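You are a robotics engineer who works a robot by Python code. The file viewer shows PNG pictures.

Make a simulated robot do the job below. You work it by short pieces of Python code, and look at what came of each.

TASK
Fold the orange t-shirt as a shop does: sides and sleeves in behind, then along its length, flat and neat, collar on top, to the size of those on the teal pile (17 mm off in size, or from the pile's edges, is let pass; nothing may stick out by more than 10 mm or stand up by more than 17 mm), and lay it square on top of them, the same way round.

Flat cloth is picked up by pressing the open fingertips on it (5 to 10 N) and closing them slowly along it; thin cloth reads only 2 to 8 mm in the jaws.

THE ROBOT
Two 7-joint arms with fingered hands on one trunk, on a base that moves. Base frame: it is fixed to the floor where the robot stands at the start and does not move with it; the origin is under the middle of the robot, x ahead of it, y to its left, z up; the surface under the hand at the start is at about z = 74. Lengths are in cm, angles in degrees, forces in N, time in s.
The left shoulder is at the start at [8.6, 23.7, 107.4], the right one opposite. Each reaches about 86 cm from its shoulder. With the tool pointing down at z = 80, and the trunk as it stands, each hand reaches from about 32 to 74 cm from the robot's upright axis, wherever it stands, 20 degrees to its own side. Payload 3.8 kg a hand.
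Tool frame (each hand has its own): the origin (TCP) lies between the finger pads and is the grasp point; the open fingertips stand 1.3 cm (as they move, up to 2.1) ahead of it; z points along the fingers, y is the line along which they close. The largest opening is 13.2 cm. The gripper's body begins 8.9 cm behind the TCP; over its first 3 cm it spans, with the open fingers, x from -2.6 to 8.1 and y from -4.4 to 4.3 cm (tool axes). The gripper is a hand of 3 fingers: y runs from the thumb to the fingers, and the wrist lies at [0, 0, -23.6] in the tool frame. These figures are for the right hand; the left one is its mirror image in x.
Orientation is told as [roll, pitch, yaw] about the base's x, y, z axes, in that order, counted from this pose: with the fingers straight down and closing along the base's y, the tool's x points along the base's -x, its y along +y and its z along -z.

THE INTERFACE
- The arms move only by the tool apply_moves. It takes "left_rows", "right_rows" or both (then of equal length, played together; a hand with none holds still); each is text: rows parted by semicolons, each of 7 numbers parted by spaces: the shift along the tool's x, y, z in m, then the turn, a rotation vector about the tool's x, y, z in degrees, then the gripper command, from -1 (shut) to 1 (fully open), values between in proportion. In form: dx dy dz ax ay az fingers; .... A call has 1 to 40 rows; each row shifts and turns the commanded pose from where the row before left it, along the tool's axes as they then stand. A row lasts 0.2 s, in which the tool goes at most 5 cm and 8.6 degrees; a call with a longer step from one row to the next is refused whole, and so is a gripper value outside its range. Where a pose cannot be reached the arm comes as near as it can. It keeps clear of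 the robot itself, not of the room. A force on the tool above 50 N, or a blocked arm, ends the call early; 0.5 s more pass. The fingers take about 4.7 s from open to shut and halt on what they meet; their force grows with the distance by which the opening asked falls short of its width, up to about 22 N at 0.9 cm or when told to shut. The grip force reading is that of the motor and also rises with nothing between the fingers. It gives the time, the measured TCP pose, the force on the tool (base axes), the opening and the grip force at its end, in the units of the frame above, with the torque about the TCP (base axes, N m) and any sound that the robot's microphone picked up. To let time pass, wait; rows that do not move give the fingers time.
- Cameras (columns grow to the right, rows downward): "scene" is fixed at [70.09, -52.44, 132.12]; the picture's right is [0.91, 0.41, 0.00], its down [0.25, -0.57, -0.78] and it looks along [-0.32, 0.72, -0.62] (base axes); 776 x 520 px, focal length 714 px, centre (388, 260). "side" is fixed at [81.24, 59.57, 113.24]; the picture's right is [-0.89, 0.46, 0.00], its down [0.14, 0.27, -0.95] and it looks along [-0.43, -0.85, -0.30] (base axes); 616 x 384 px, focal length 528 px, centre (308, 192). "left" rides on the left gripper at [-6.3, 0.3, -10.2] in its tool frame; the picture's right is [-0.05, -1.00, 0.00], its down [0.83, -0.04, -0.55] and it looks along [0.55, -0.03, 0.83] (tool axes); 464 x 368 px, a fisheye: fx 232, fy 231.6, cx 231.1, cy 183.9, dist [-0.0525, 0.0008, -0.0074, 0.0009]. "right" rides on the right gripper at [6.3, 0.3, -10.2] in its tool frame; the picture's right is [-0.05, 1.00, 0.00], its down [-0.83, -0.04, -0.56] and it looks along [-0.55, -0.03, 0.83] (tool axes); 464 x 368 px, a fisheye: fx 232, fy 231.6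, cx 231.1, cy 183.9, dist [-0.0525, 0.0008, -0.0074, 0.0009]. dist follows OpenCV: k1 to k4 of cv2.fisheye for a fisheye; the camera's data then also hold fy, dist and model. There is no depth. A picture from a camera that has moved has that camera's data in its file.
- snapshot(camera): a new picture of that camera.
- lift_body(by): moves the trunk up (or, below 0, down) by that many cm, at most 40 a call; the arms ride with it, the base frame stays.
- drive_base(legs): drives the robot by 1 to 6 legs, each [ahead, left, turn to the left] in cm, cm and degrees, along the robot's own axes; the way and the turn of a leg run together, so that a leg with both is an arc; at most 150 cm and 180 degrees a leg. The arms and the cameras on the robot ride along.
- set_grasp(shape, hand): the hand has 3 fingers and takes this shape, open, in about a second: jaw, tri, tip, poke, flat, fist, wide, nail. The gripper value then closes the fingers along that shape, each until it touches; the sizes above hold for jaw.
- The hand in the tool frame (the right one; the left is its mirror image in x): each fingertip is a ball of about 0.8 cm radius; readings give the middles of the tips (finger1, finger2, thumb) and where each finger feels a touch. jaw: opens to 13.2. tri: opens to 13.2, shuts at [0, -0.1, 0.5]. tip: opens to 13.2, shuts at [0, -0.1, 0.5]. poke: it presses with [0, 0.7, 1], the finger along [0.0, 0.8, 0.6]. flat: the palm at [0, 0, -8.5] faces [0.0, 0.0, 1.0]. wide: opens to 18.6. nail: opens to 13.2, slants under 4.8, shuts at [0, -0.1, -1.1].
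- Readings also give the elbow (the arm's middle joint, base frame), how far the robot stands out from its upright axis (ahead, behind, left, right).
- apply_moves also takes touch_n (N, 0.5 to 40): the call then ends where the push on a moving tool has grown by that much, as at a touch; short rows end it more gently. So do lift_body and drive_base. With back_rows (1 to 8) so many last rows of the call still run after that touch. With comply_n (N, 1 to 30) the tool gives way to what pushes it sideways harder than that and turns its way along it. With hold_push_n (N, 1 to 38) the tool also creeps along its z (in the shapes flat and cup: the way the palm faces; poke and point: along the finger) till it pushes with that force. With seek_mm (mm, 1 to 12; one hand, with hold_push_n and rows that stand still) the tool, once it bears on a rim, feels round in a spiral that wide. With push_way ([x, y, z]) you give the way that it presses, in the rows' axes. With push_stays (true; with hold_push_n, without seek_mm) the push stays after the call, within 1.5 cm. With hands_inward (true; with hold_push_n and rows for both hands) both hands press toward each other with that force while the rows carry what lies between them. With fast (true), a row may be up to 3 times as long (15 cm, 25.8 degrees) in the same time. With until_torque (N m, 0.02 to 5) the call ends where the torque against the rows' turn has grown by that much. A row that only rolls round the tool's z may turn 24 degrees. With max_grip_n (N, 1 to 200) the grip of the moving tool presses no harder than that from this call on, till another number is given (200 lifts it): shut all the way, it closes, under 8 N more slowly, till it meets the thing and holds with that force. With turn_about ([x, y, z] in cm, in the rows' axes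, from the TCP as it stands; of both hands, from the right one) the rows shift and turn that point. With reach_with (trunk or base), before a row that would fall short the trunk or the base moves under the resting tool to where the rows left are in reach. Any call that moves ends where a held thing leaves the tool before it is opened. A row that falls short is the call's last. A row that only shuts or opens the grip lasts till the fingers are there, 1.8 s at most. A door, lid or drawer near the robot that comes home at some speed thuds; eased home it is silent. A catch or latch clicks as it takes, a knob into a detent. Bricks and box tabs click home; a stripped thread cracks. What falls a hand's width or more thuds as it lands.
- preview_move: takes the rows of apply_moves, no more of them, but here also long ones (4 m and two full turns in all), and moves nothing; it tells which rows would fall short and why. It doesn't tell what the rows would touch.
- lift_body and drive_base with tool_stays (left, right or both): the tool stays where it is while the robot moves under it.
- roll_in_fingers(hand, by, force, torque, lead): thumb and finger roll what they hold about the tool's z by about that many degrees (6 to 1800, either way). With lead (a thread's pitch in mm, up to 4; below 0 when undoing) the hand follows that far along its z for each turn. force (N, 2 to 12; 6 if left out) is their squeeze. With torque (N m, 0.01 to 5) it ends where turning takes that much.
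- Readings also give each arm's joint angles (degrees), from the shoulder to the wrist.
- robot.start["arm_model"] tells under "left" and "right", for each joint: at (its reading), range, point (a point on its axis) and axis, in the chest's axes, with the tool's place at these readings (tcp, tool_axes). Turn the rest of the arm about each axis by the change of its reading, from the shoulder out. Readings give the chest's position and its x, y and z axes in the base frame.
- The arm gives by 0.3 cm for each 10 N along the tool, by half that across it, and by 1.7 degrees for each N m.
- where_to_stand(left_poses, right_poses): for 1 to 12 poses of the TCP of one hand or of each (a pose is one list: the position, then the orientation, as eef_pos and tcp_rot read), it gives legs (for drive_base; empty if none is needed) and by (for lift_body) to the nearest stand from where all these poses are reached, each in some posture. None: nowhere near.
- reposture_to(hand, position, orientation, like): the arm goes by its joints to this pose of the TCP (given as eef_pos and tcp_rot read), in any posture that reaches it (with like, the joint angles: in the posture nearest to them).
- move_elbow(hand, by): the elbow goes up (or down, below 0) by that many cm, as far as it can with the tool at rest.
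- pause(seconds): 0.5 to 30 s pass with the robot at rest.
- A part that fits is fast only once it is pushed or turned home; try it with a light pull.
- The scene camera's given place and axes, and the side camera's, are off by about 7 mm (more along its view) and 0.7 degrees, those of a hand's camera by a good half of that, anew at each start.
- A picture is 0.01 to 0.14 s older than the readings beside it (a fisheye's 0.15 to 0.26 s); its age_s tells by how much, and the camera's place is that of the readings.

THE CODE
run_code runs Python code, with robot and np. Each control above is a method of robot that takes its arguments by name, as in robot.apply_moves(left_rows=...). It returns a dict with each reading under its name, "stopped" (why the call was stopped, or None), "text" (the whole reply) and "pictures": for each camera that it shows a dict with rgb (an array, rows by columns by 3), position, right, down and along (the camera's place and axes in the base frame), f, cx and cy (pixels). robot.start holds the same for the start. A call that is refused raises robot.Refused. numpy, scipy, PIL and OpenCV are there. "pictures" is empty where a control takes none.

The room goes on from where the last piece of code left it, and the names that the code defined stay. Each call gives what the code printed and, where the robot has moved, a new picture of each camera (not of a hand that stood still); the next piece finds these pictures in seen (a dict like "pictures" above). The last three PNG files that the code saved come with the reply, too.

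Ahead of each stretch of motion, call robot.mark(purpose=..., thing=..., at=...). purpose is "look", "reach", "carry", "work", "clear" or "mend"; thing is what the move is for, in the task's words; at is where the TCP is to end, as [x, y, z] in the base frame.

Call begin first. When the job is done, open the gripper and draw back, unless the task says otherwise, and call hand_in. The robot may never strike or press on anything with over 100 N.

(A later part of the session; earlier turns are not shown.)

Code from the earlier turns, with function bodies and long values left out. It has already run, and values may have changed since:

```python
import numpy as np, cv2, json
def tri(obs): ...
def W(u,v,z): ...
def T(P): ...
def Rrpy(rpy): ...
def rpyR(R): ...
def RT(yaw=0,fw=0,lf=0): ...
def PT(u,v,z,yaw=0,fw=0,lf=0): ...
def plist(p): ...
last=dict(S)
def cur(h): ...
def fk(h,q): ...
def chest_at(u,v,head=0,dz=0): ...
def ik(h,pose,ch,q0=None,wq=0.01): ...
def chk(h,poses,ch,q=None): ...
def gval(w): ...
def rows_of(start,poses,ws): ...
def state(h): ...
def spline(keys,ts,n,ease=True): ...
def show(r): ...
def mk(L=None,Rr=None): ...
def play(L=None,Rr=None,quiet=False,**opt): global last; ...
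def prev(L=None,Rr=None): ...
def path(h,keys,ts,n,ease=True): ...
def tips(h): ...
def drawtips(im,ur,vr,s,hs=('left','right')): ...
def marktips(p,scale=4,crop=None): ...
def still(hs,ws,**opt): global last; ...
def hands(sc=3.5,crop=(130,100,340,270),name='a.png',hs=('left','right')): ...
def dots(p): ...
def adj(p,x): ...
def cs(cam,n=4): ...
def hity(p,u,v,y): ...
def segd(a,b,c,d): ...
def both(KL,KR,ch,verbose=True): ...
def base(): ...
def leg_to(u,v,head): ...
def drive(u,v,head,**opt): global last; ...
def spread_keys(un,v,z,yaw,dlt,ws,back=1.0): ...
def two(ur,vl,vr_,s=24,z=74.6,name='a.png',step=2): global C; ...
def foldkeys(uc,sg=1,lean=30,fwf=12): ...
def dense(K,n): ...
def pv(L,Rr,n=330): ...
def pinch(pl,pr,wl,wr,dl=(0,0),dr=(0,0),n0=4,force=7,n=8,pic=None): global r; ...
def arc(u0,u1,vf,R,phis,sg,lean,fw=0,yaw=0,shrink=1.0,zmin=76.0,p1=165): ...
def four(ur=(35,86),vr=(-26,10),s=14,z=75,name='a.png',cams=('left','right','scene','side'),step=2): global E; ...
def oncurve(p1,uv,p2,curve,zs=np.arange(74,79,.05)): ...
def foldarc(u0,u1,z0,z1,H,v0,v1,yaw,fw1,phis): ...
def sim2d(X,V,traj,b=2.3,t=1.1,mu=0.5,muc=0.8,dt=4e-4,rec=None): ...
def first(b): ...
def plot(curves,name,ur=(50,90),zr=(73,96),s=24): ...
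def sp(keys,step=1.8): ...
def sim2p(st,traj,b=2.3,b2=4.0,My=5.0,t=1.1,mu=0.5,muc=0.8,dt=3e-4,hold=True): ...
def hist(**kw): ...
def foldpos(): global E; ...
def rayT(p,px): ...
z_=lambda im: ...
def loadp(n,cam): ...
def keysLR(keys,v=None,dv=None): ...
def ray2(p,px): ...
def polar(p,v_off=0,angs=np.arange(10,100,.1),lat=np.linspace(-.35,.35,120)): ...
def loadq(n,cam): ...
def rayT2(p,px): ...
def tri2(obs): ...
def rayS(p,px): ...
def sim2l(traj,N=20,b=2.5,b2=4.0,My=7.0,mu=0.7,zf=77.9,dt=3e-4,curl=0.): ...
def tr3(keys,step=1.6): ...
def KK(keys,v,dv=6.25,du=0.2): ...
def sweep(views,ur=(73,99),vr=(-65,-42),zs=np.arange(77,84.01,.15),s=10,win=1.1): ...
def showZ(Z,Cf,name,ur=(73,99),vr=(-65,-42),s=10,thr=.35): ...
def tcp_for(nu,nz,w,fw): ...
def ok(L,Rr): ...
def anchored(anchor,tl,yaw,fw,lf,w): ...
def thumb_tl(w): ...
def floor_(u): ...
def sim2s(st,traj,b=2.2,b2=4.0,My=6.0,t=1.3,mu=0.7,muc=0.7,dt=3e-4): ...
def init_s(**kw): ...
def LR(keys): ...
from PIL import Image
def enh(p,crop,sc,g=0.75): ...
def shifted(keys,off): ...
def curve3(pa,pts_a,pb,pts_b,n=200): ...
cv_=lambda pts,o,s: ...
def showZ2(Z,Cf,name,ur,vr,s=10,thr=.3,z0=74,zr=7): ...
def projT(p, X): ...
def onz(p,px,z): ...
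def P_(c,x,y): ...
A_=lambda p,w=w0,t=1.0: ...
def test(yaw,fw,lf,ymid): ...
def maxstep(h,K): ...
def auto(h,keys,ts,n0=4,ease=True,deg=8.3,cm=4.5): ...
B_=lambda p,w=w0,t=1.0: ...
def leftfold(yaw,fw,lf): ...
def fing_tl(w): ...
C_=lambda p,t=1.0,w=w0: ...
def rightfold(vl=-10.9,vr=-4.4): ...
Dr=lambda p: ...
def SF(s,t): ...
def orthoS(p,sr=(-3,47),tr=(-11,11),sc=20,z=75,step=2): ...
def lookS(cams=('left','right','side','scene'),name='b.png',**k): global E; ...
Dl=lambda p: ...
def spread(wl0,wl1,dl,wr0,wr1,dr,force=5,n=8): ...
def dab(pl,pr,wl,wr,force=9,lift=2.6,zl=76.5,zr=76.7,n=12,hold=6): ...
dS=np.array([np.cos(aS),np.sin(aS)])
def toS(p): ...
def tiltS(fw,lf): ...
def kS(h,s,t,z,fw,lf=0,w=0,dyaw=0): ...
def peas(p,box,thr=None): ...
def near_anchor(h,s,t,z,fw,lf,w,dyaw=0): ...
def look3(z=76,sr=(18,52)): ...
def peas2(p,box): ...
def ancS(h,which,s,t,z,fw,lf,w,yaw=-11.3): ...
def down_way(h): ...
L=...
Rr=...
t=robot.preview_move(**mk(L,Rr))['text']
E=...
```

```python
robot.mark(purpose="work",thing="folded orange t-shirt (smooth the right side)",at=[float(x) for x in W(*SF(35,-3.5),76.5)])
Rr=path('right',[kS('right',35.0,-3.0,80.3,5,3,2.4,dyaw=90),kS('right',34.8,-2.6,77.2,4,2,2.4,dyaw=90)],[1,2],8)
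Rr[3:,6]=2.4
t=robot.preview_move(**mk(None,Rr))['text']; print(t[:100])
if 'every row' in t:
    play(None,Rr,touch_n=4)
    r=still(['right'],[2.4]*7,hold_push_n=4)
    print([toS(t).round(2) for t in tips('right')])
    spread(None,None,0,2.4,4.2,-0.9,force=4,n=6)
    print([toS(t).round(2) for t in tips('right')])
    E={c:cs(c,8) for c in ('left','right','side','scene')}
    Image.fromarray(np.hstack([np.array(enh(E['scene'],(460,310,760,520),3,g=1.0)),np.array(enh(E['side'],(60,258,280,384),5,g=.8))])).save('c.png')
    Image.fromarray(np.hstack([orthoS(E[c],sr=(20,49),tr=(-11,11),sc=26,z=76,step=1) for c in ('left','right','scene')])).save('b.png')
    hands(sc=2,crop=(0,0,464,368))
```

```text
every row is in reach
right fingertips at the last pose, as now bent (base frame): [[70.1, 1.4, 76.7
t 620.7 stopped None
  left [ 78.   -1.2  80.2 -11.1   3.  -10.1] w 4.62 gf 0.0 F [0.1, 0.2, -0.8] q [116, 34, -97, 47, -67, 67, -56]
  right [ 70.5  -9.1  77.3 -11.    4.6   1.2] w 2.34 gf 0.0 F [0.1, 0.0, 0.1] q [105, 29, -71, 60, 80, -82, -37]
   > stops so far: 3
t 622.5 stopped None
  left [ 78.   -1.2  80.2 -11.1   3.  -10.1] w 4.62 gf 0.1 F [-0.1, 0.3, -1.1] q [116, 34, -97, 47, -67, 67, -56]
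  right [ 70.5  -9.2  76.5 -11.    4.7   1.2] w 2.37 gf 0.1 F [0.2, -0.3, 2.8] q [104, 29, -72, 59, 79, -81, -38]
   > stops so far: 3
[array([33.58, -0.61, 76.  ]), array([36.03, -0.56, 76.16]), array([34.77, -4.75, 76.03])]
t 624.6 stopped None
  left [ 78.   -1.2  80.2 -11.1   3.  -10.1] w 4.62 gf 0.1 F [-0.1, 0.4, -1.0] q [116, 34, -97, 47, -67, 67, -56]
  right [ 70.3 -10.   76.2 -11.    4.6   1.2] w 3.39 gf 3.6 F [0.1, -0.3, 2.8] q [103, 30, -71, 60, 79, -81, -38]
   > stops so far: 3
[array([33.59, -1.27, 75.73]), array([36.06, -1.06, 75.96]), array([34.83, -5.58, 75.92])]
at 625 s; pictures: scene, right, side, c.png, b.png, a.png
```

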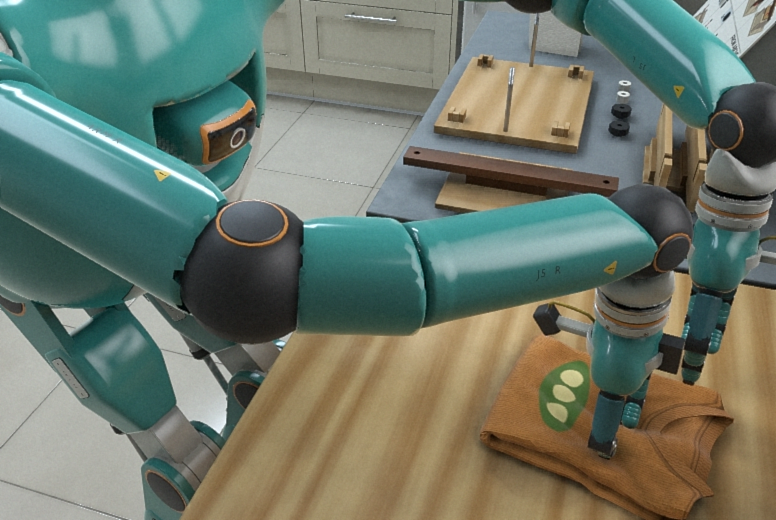

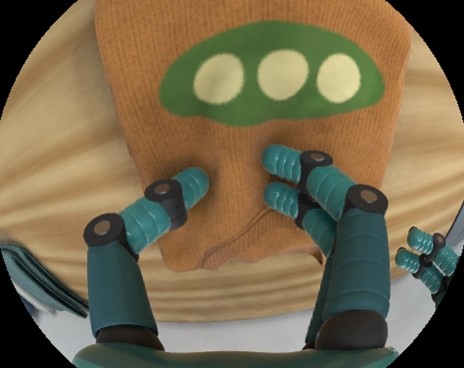

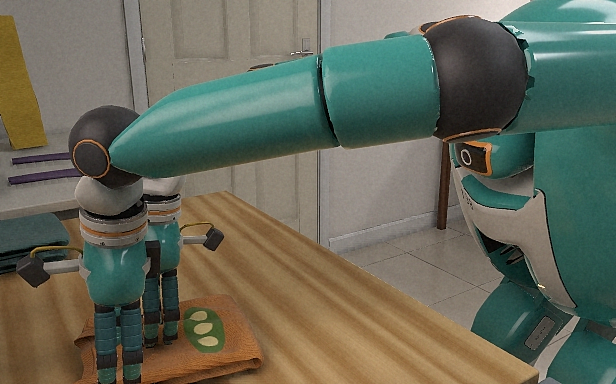

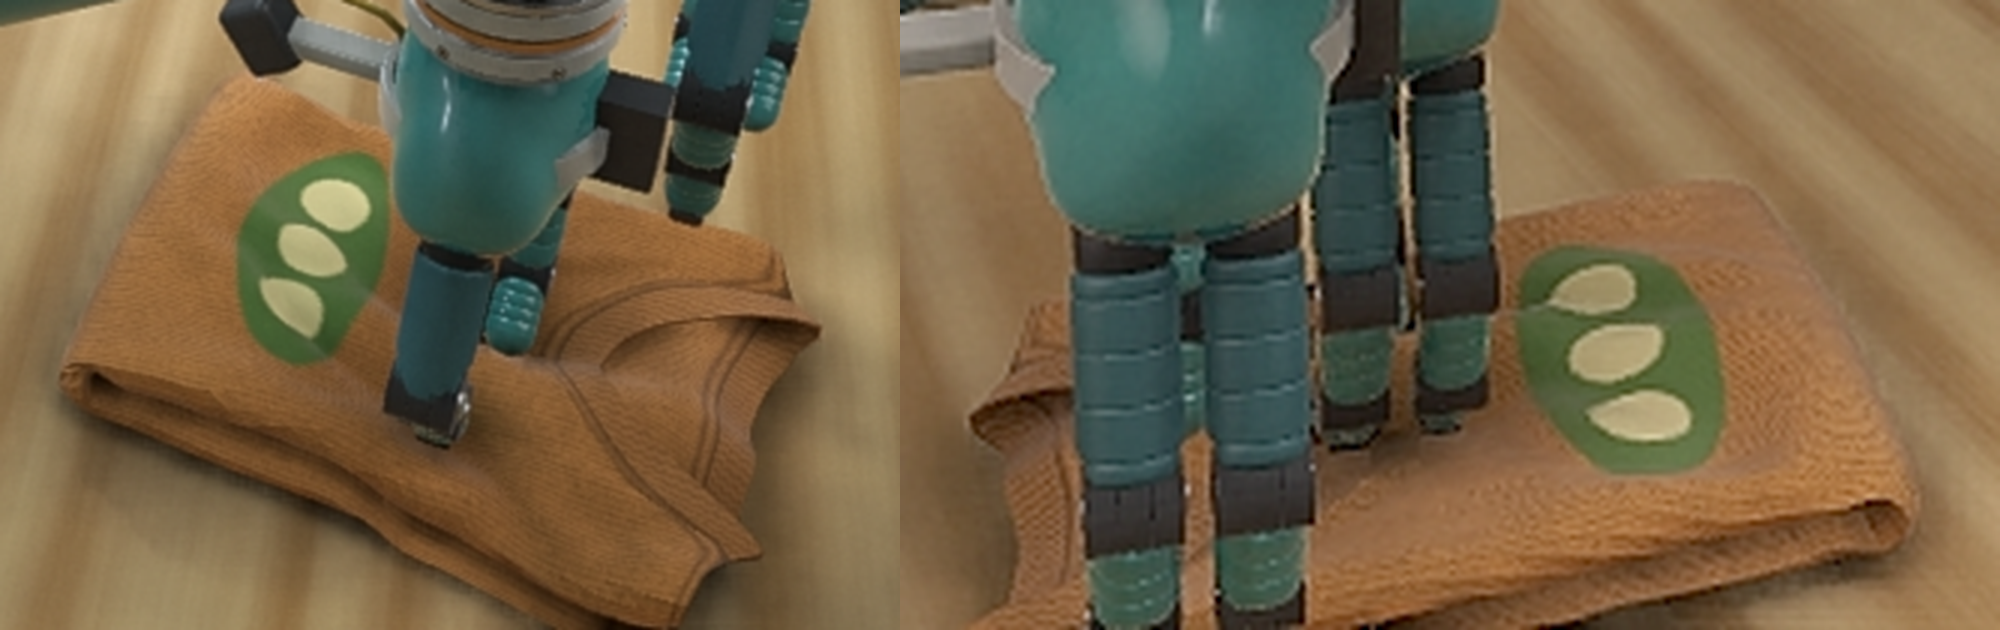

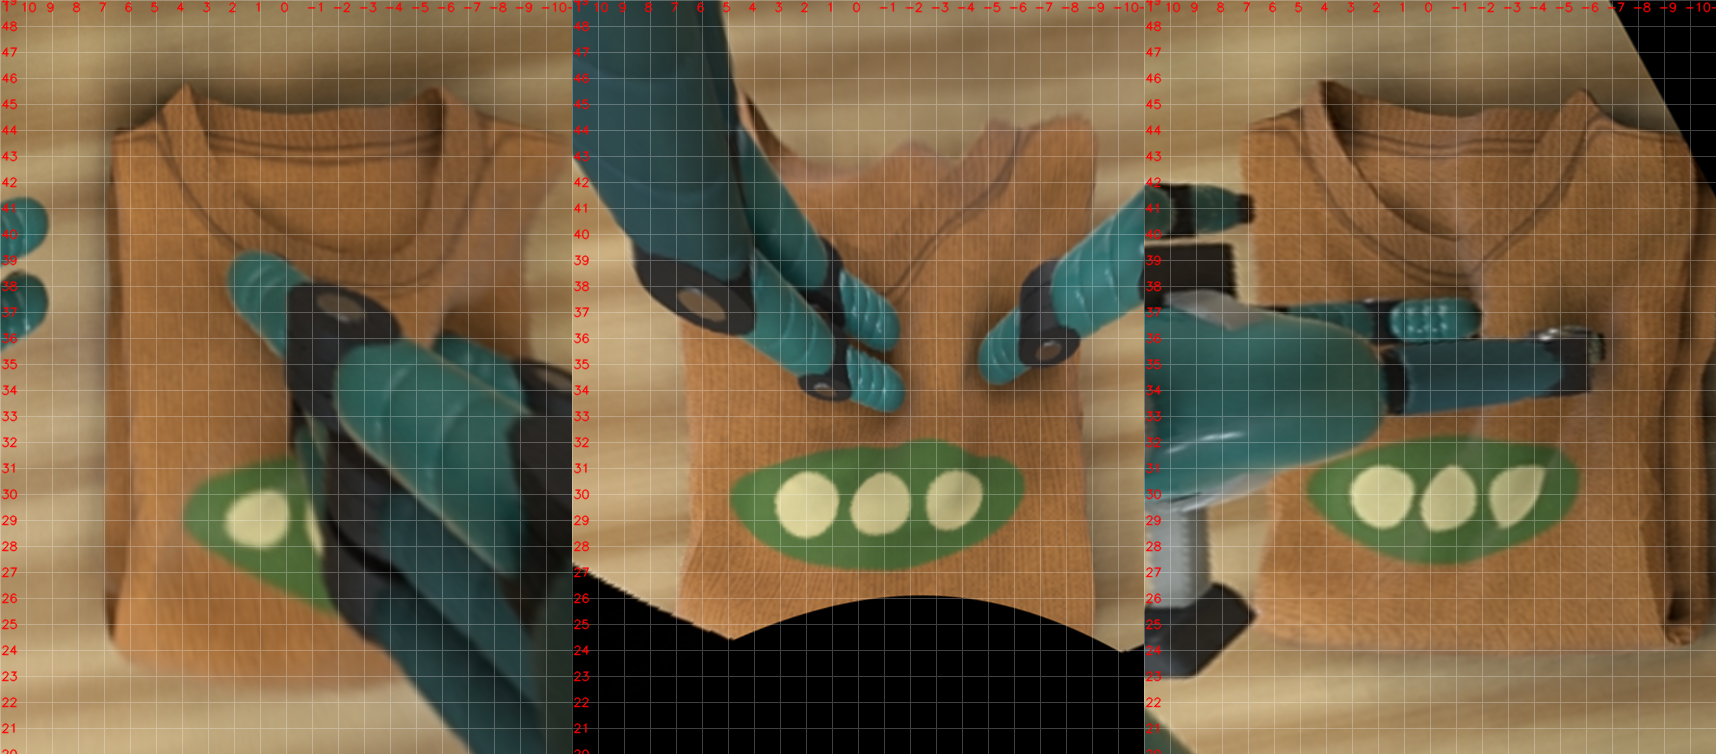

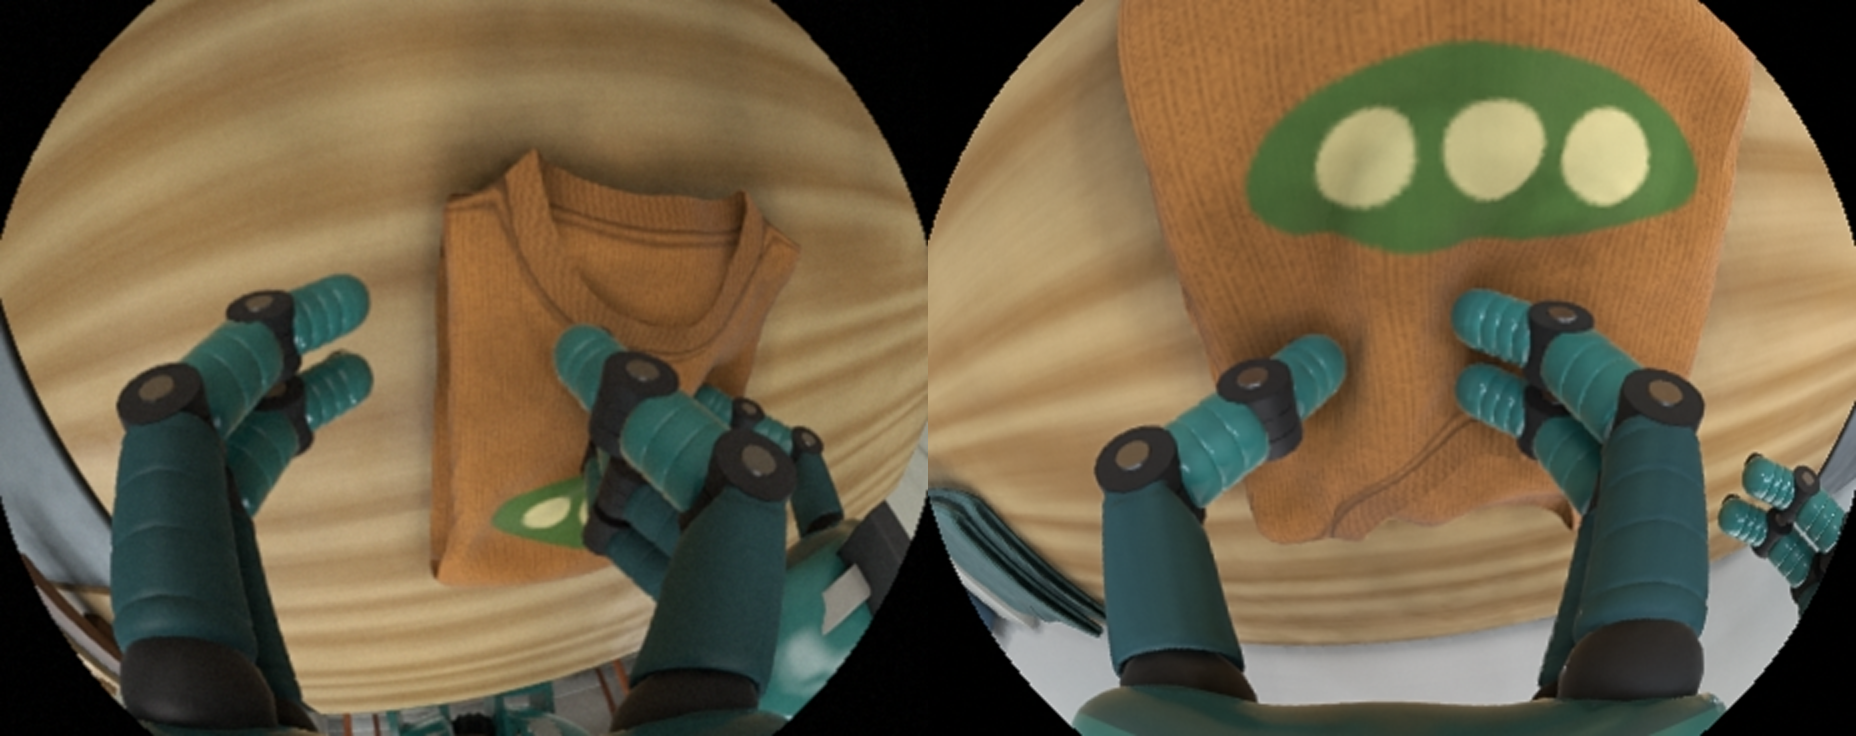

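```python
robot.mark(purpose="reach",thing="folded orange t-shirt (both sides, all layers)",at=[float(x) for x in W(*SF(40.6,-1.3),75.8)])
Rr=path('right',[kS('right',34.9,-3.5,79.2,4,2,4.2,dyaw=90),kS('right',38,-6.2,80.3,5,6,4.5,dyaw=90),kS('right',40.6,-8.0,79.8,4,9,4.5,dyaw=90)],[1,2,3],11)
L=path('left',[kS('left',40.7,5.4,79.6,3,-8,4.6,dyaw=-90)],[1],11)
t=robot.preview_move(**mk(L,Rr))['text']; print(t[:100])
if 'every row' in t:
    play(L,Rr)
    print([toS(t).round(2) for t in tips('left')],[toS(t).round(2) for t in tips('right')])
    E={c:cs(c,8) for c in ('left','right','side','scene')}
    Image.fromarray(np.hstack([np.array(enh(E['scene'],(460,310,760,520),3,g=1.0)),np.array(enh(E['side'],(60,258,280,384),5,g=.8))])).save('c.png')
    Image.fromarray(np.hstack([orthoS(E[c],sr=(20,49),tr=(-12,10),sc=26,z=75.3,step=1) for c in ('left','right','scene')])).save('b.png')
    hands(sc=2,crop=(0,0,464,368))
```

```text
every row is in reach
left fingertips at the last pose, as now bent (base frame): [[79.2, 9.1, 78.6]
t 627.2 stopped None
  left [ 77.8  -2.5  79.6 -11.6   1.3  -8.5] w 4.62 gf 0.1 F [-0.1, 0.4, -0.8] q [116, 28, -96, 38, -66, 71, -60]
  right [ 75.2 -15.6  79.8 -11.4   5.5   8.1] w 4.5 gf 0.1 F [0.1, 0.0, 0.0] q [105, 30, -65, 43, 84, -81, -56]
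   > stops so far: 3
[array([41.97,  8.3 , 78.65]), array([39.58,  8.35, 78.55]), array([40.73,  2.08, 79.64])] [array([39.46, -4.87, 79.69]), array([41.86, -4.96, 79.83]), array([ 40.62, -10.92,  78.82])]
at 627 s; pictures: scene, right, left, side, c.png, b.png, a.png
```

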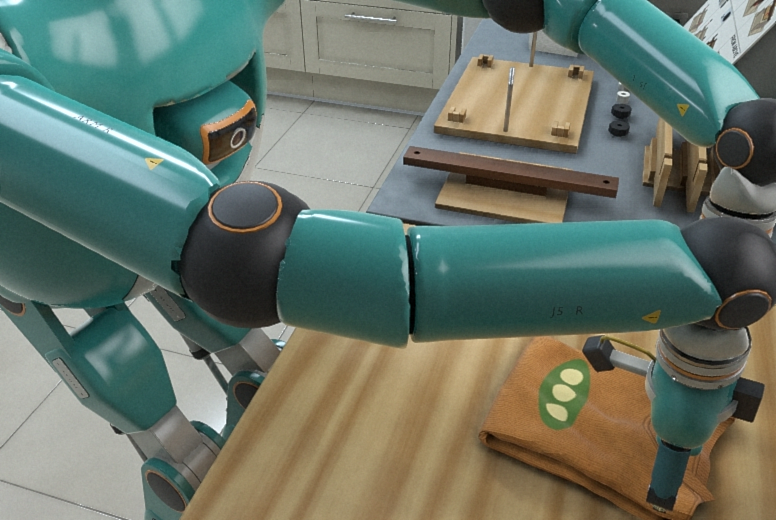

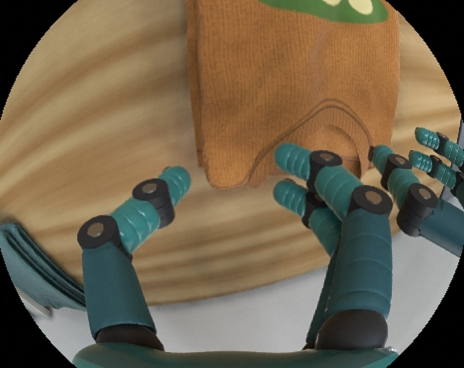

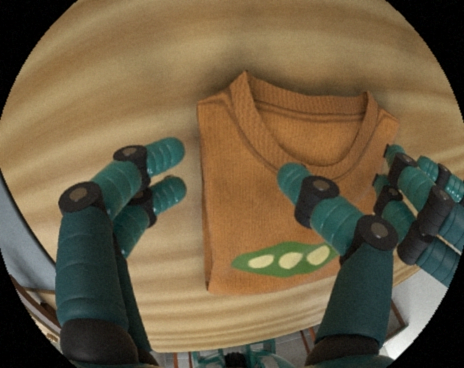

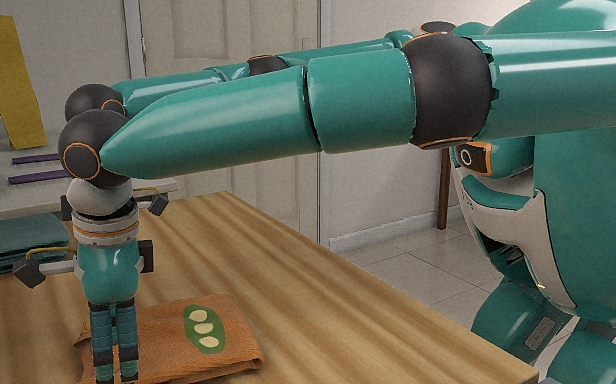

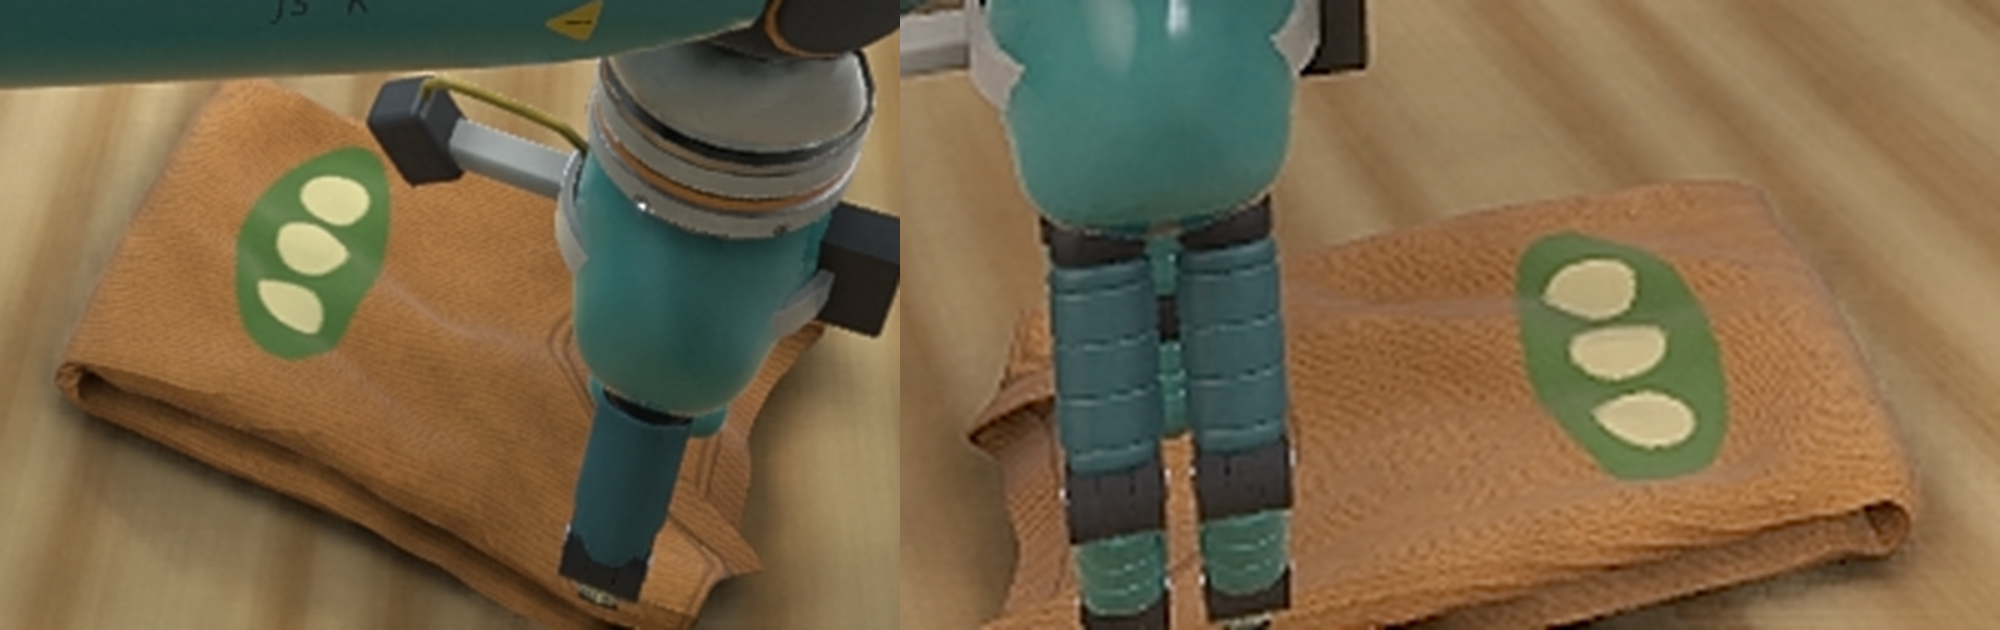

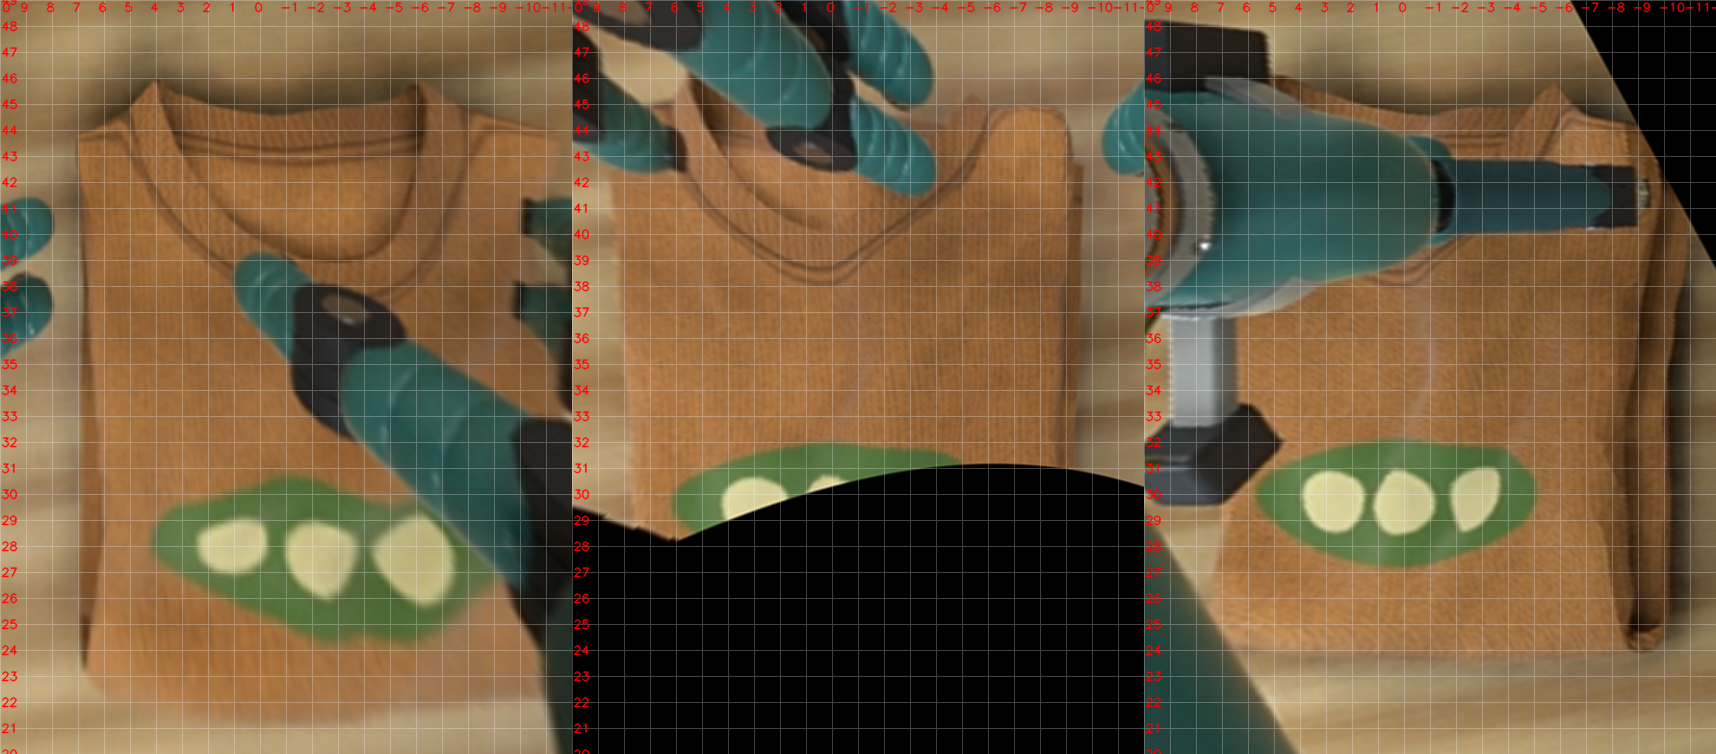

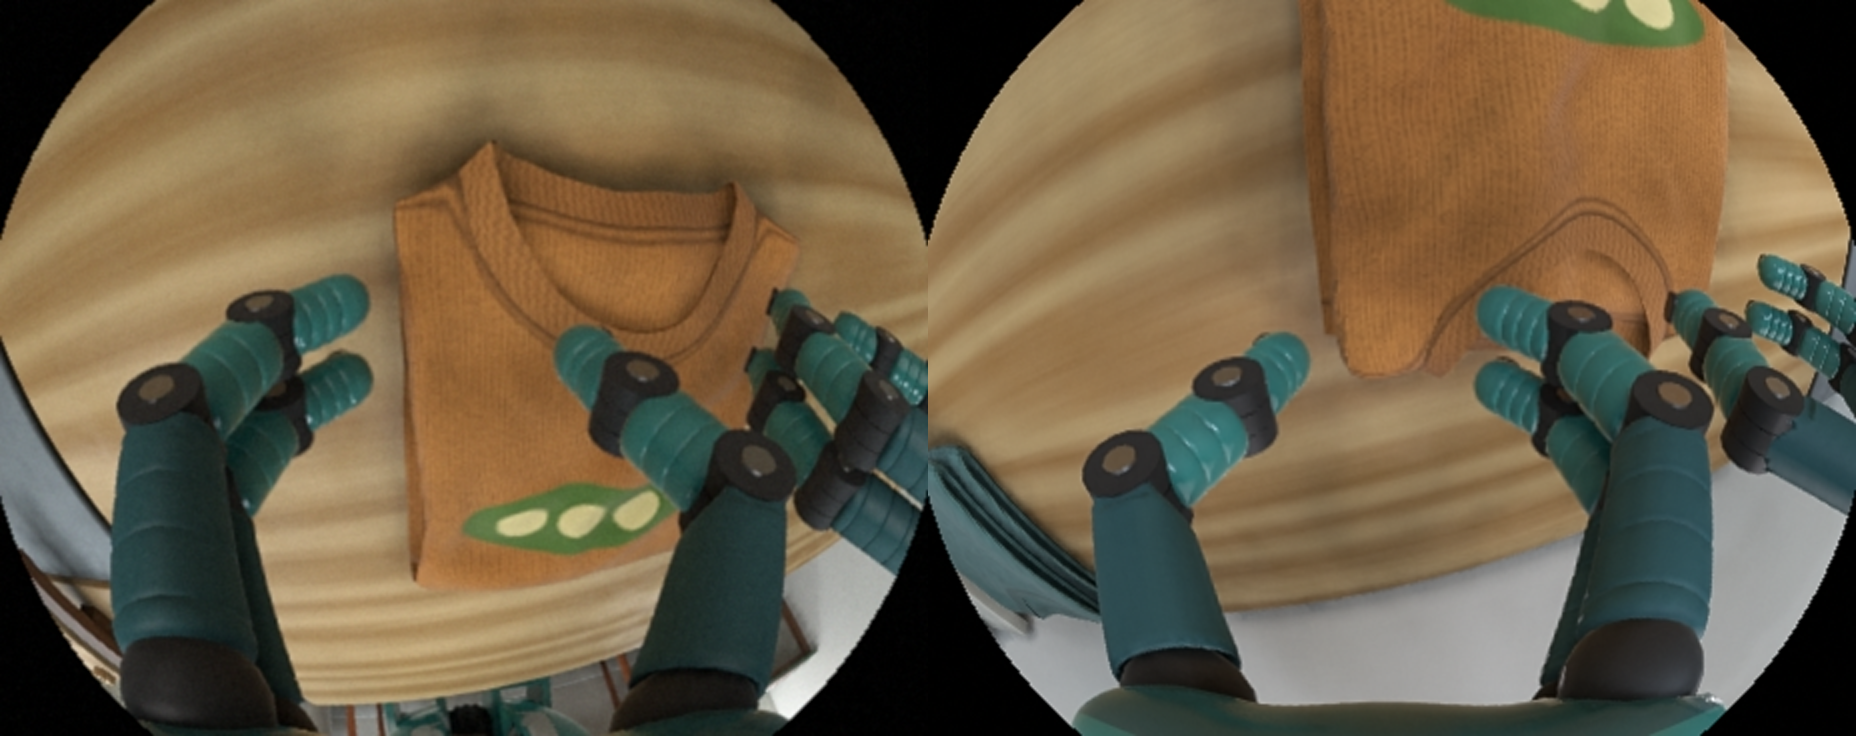

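```python
L=path('left',[kS('left',40.9,5.3,76.7,3,-5.5,4.6,dyaw=-90)],[1],5)
Rr=path('right',[kS('right',40.6,-7.9,76.9,3.5,6.5,4.5,dyaw=90)],[1],5)
t=robot.preview_move(**mk(L,Rr))['text']; print(t[:200])
def scoop(h,w0,lf0,lf1,fw,n=10,wend=1.2):
    inner='t' if h=='left' else 'f'; outer='f' if h=='left' else 't'
    def key(w,lf):
        a=ancS(h,inner,0,0,0,fw,lf,w); b=ancS(h,outer,0,0,0,fw,lf,w); a[2]=b[2]; return a
    s0=state(h); k0=key(w0,lf0); K=[]
    for f in list(np.arange(1,n+1)/n)+[1,1]:
        w=w0*(1-f); we=max(w,wend); g=((w0-we)/(w0-wend))**2
        k=key(we,lf0+(lf1-lf0)*g); q=s0+(k-k0); q[6]=w; K.append(q)
    return np.array(K)
if 'every row' in t:
    play(L,Rr,quiet=True)
    r=still(['left','right'],{'left':[4.6]*7,'right':[4.5]*7},hold_push_n=7)
    print([toS(t).round(2) for t in tips('left')],[toS(t).round(2) for t in tips('right')])
    hands(sc=3.2,crop=(120,90,350,260))
    KL=scoop('left',4.6,-5.5,-18,3); KR=scoop('right',4.5,6.5,19,3.5)
    print(np.round([toS(k) for k in KL],1)); print(ok(KL,KR))
```

```text
every row is in reach
left fingertips at the last pose, as now bent (base frame): [[79.4, 9.0, 75.9], [77.0, 9.2, 75.7], [77.6, 2.9, 76.6]]
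right fingertips at the last pose, as now bent (base frame):
t 630.7 stopped None
  left [ 78.1  -2.7  75.8 -11.2   2.   -6. ] w 4.53 gf 0.0 F [-0.5, 1.7, 7.7] q [112, 21, -97, 26, -67, 72, -63]
  right [ 75.2 -15.3  75.9 -11.4   4.9   6.1] w 4.56 gf 0.0 F [0.0, -0.7, 5.7] q [104, 26, -66, 37, 82, -78, -59]
   > left_touch: [-, [1.57, 3.1, 1.37], -]
   > stops so far: 3
[array([42.28,  8.22, 74.94]), array([39.86,  8.32, 74.95]), array([41.08,  1.96, 75.65])] [array([39.46, -4.65, 75.7 ]), array([41.84, -4.58, 75.8 ]), array([ 40.61, -10.73,  75.04])]
[[ 41.    5.   75.7 -11.2   1.9  -6.2   4.1]
 [ 41.    4.8  75.8 -11.2   1.8  -6.9   3.7]
 [ 41.    4.5  75.8 -11.2   1.6  -8.    3.2]
 [ 41.    4.3  75.8 -11.2   1.3  -9.6   2.8]
 [ 41.    4.1  75.8 -11.2   0.9 -11.6   2.3]
 [ 41.    3.9  75.9 -11.2   0.4 -14.1   1.8]
 [ 41.    3.6  75.9 -11.2  -0.2 -17.    1.4]
 [ 41.    3.6  75.9 -11.2  -0.5 -18.3   0.9]
 [ 41.    3.6  75.9 -11.2  -0.5 -18.3   0.5]
 [ 41.    3.6  75.9 -11.2  -0.5 -18.3   0. ]
 [ 41.    3.6  75.9 -11.2  -0.5 -18.3   0. ]
 [ 41.    3.6  75.9 -11.2  -0.5 -18.3   0. ]]
True
at 631 s; pictures: scene, right, left, side, a.png
```

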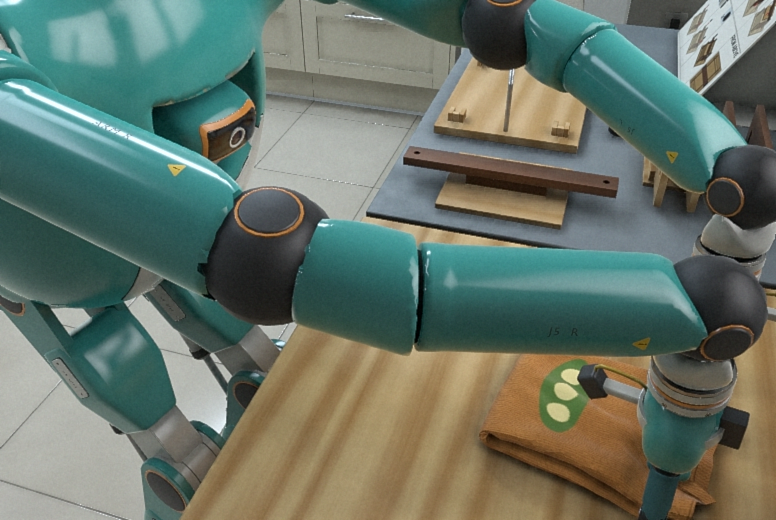

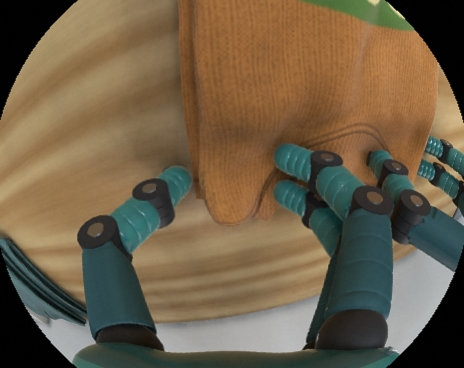

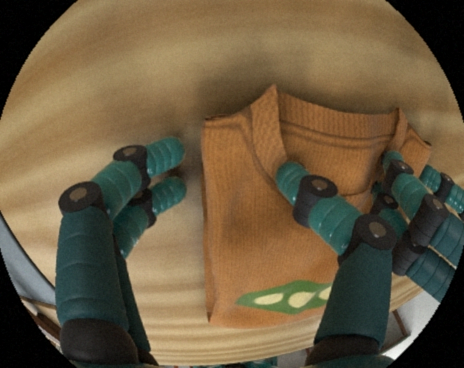

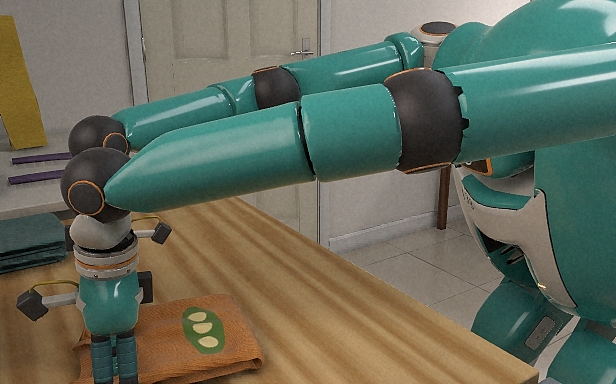

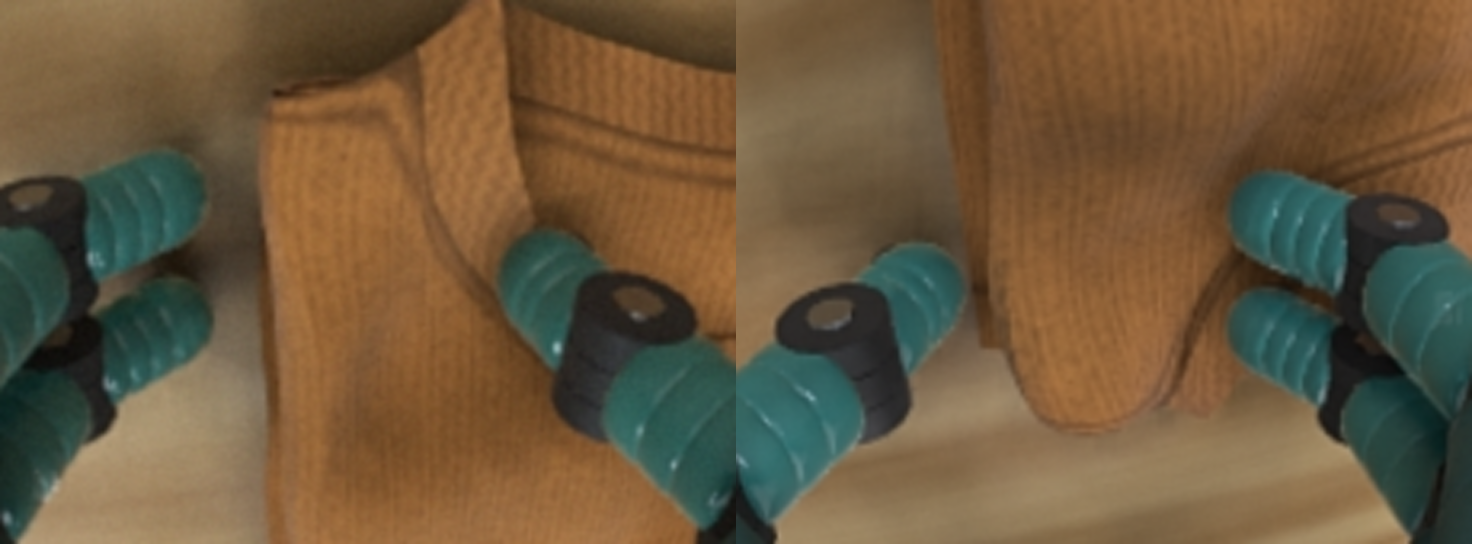

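```python
r=play(KL,KR,hold_push_n=7)
print([toS(t).round(2) for t in tips('left')],[toS(t).round(2) for t in tips('right')])
hands(sc=3.6,crop=(120,80,350,270))
```

```text
t 633.4 stopped None
  left [ 77.9  -4.3  75.5 -11.   -0.1 -18. ] w 1.23 gf 22.7 F [-0.2, 2.8, 6.6] q [109, 27, -91, 33, -63, 65, -66]
  right [ 75.6 -13.8  75.7 -11.2   7.2  18.4] w 1.08 gf 21.7 F [-0.4, -1.7, 7.3] q [99, 29, -59, 39, 88, -74, -63]
   > stops so far: 3
[array([42.41,  4.45, 74.98]), array([39.96,  4.44, 74.85]), array([41.1 ,  2.69, 75.64])] [array([39.52, -5.04, 75.65]), array([41.92, -5.07, 75.72]), array([40.69, -6.56, 75.51])]
at 633 s; pictures: scene, right, left, side, a.png
```

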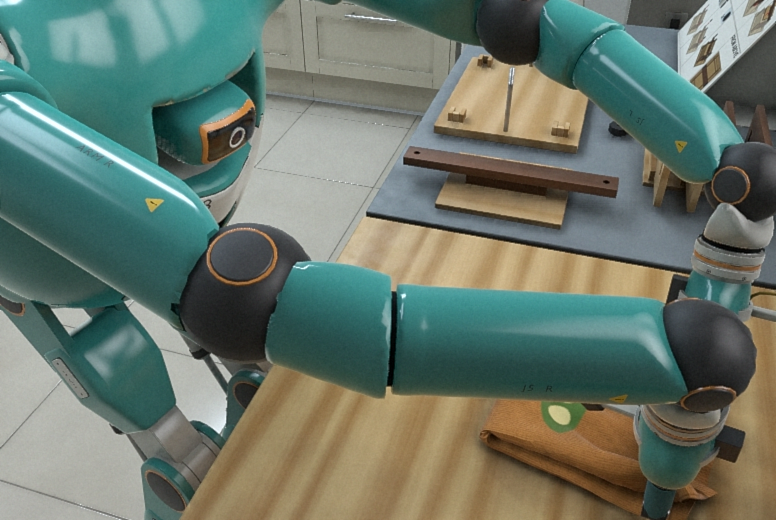

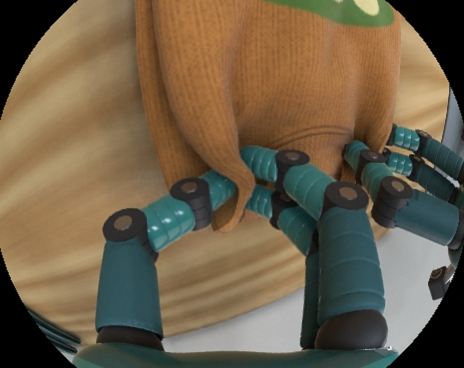

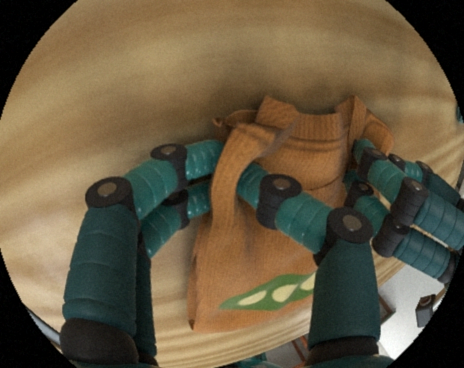

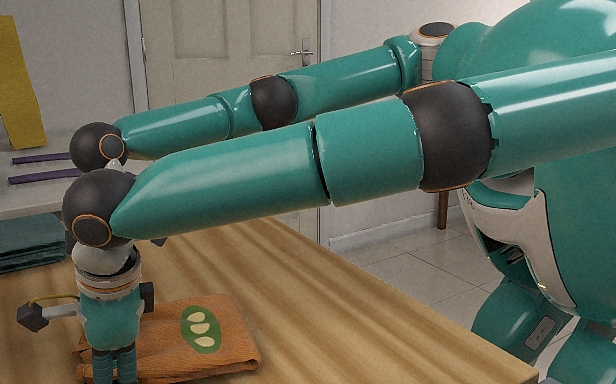

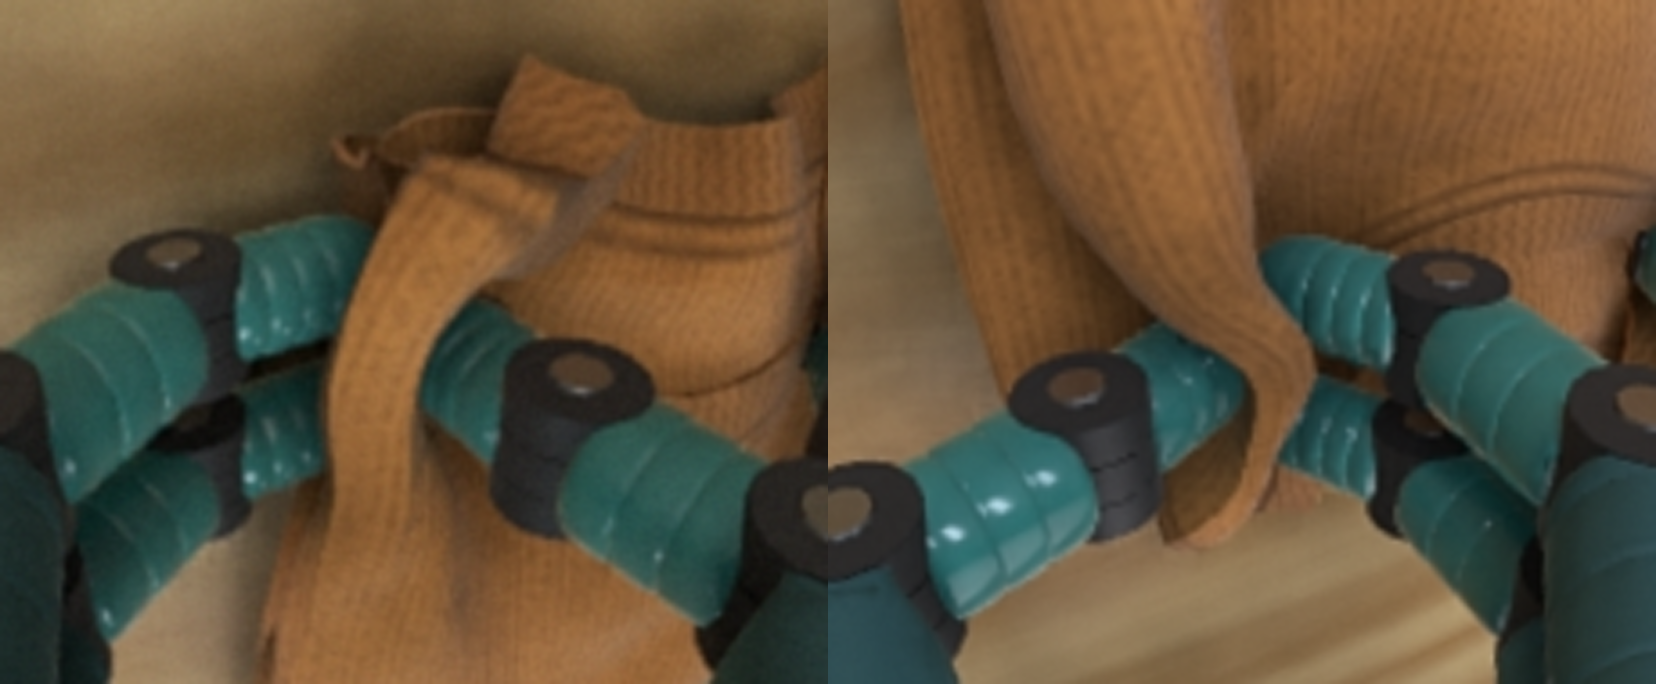

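```python
robot.mark(purpose="mend",thing="folded orange t-shirt (right side grip, take the lower half too)",at=[float(x) for x in W(*SF(40.6,-6),75.8)])
ws=[1.2,1.7,2.2,2.7,3.2,3.7,4.2,4.6,4.6,4.6]; lfs=[18,17,15,13,12,11,11,11,11,11]; zs=[76.1,76.5,76.6,76.6,76.6,76.6,76.6,76.6,76.6,76.4]
Rr=np.array([ancS('right','f',40.6,-5.0+0.04*i,z,3.5,lf,w) for i,(w,lf,z) in enumerate(zip(ws,lfs,zs))])
print(ok(None,Rr),maxstep('right',Rr))
play(None,Rr)
r=still(['right'],[4.6]*7,hold_push_n=8)
print([toS(t).round(2) for t in tips('right')])
hands(sc=3.6,crop=(120,80,350,270))
```

```text
True (np.float64(0.5316428679977446), np.float64(1.9996898486626777))
t 636.6 stopped None
  left [ 78.   -4.4  75.5 -11.   -0.1 -18.1] w 1.23 gf 22.1 F [-0.5, 2.1, 6.5] q [109, 27, -91, 33, -63, 65, -66]
  right [ 75.2 -15.3  75.9 -11.4   5.4  10. ] w 4.59 gf 0.0 F [0.0, 0.5, 1.5] q [102, 28, -62, 38, 83, -78, -60]
   > stops so far: 3
t 638.2 stopped None
  left [ 77.9  -4.3  75.5 -11.   -0.  -18.1] w 1.23 gf 21.7 F [0.5, 2.1, 5.9] q [109, 27, -91, 33, -63, 65, -66]
  right [ 75.2 -15.3  75.8 -11.5   5.4   9.7] w 4.5 gf 0.1 F [-1.9, -0.5, 7.6] q [102, 27, -63, 38, 83, -78, -60]
   > right_touch: [-, -, [0.5, -3.5, 1.41]]
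   > stops so far: 3
[array([39.45, -4.45, 75.9 ]), array([41.88, -4.59, 75.98]), array([ 40.64, -10.59,  74.82])]
at 638 s; pictures: scene, right, side, a.png
```

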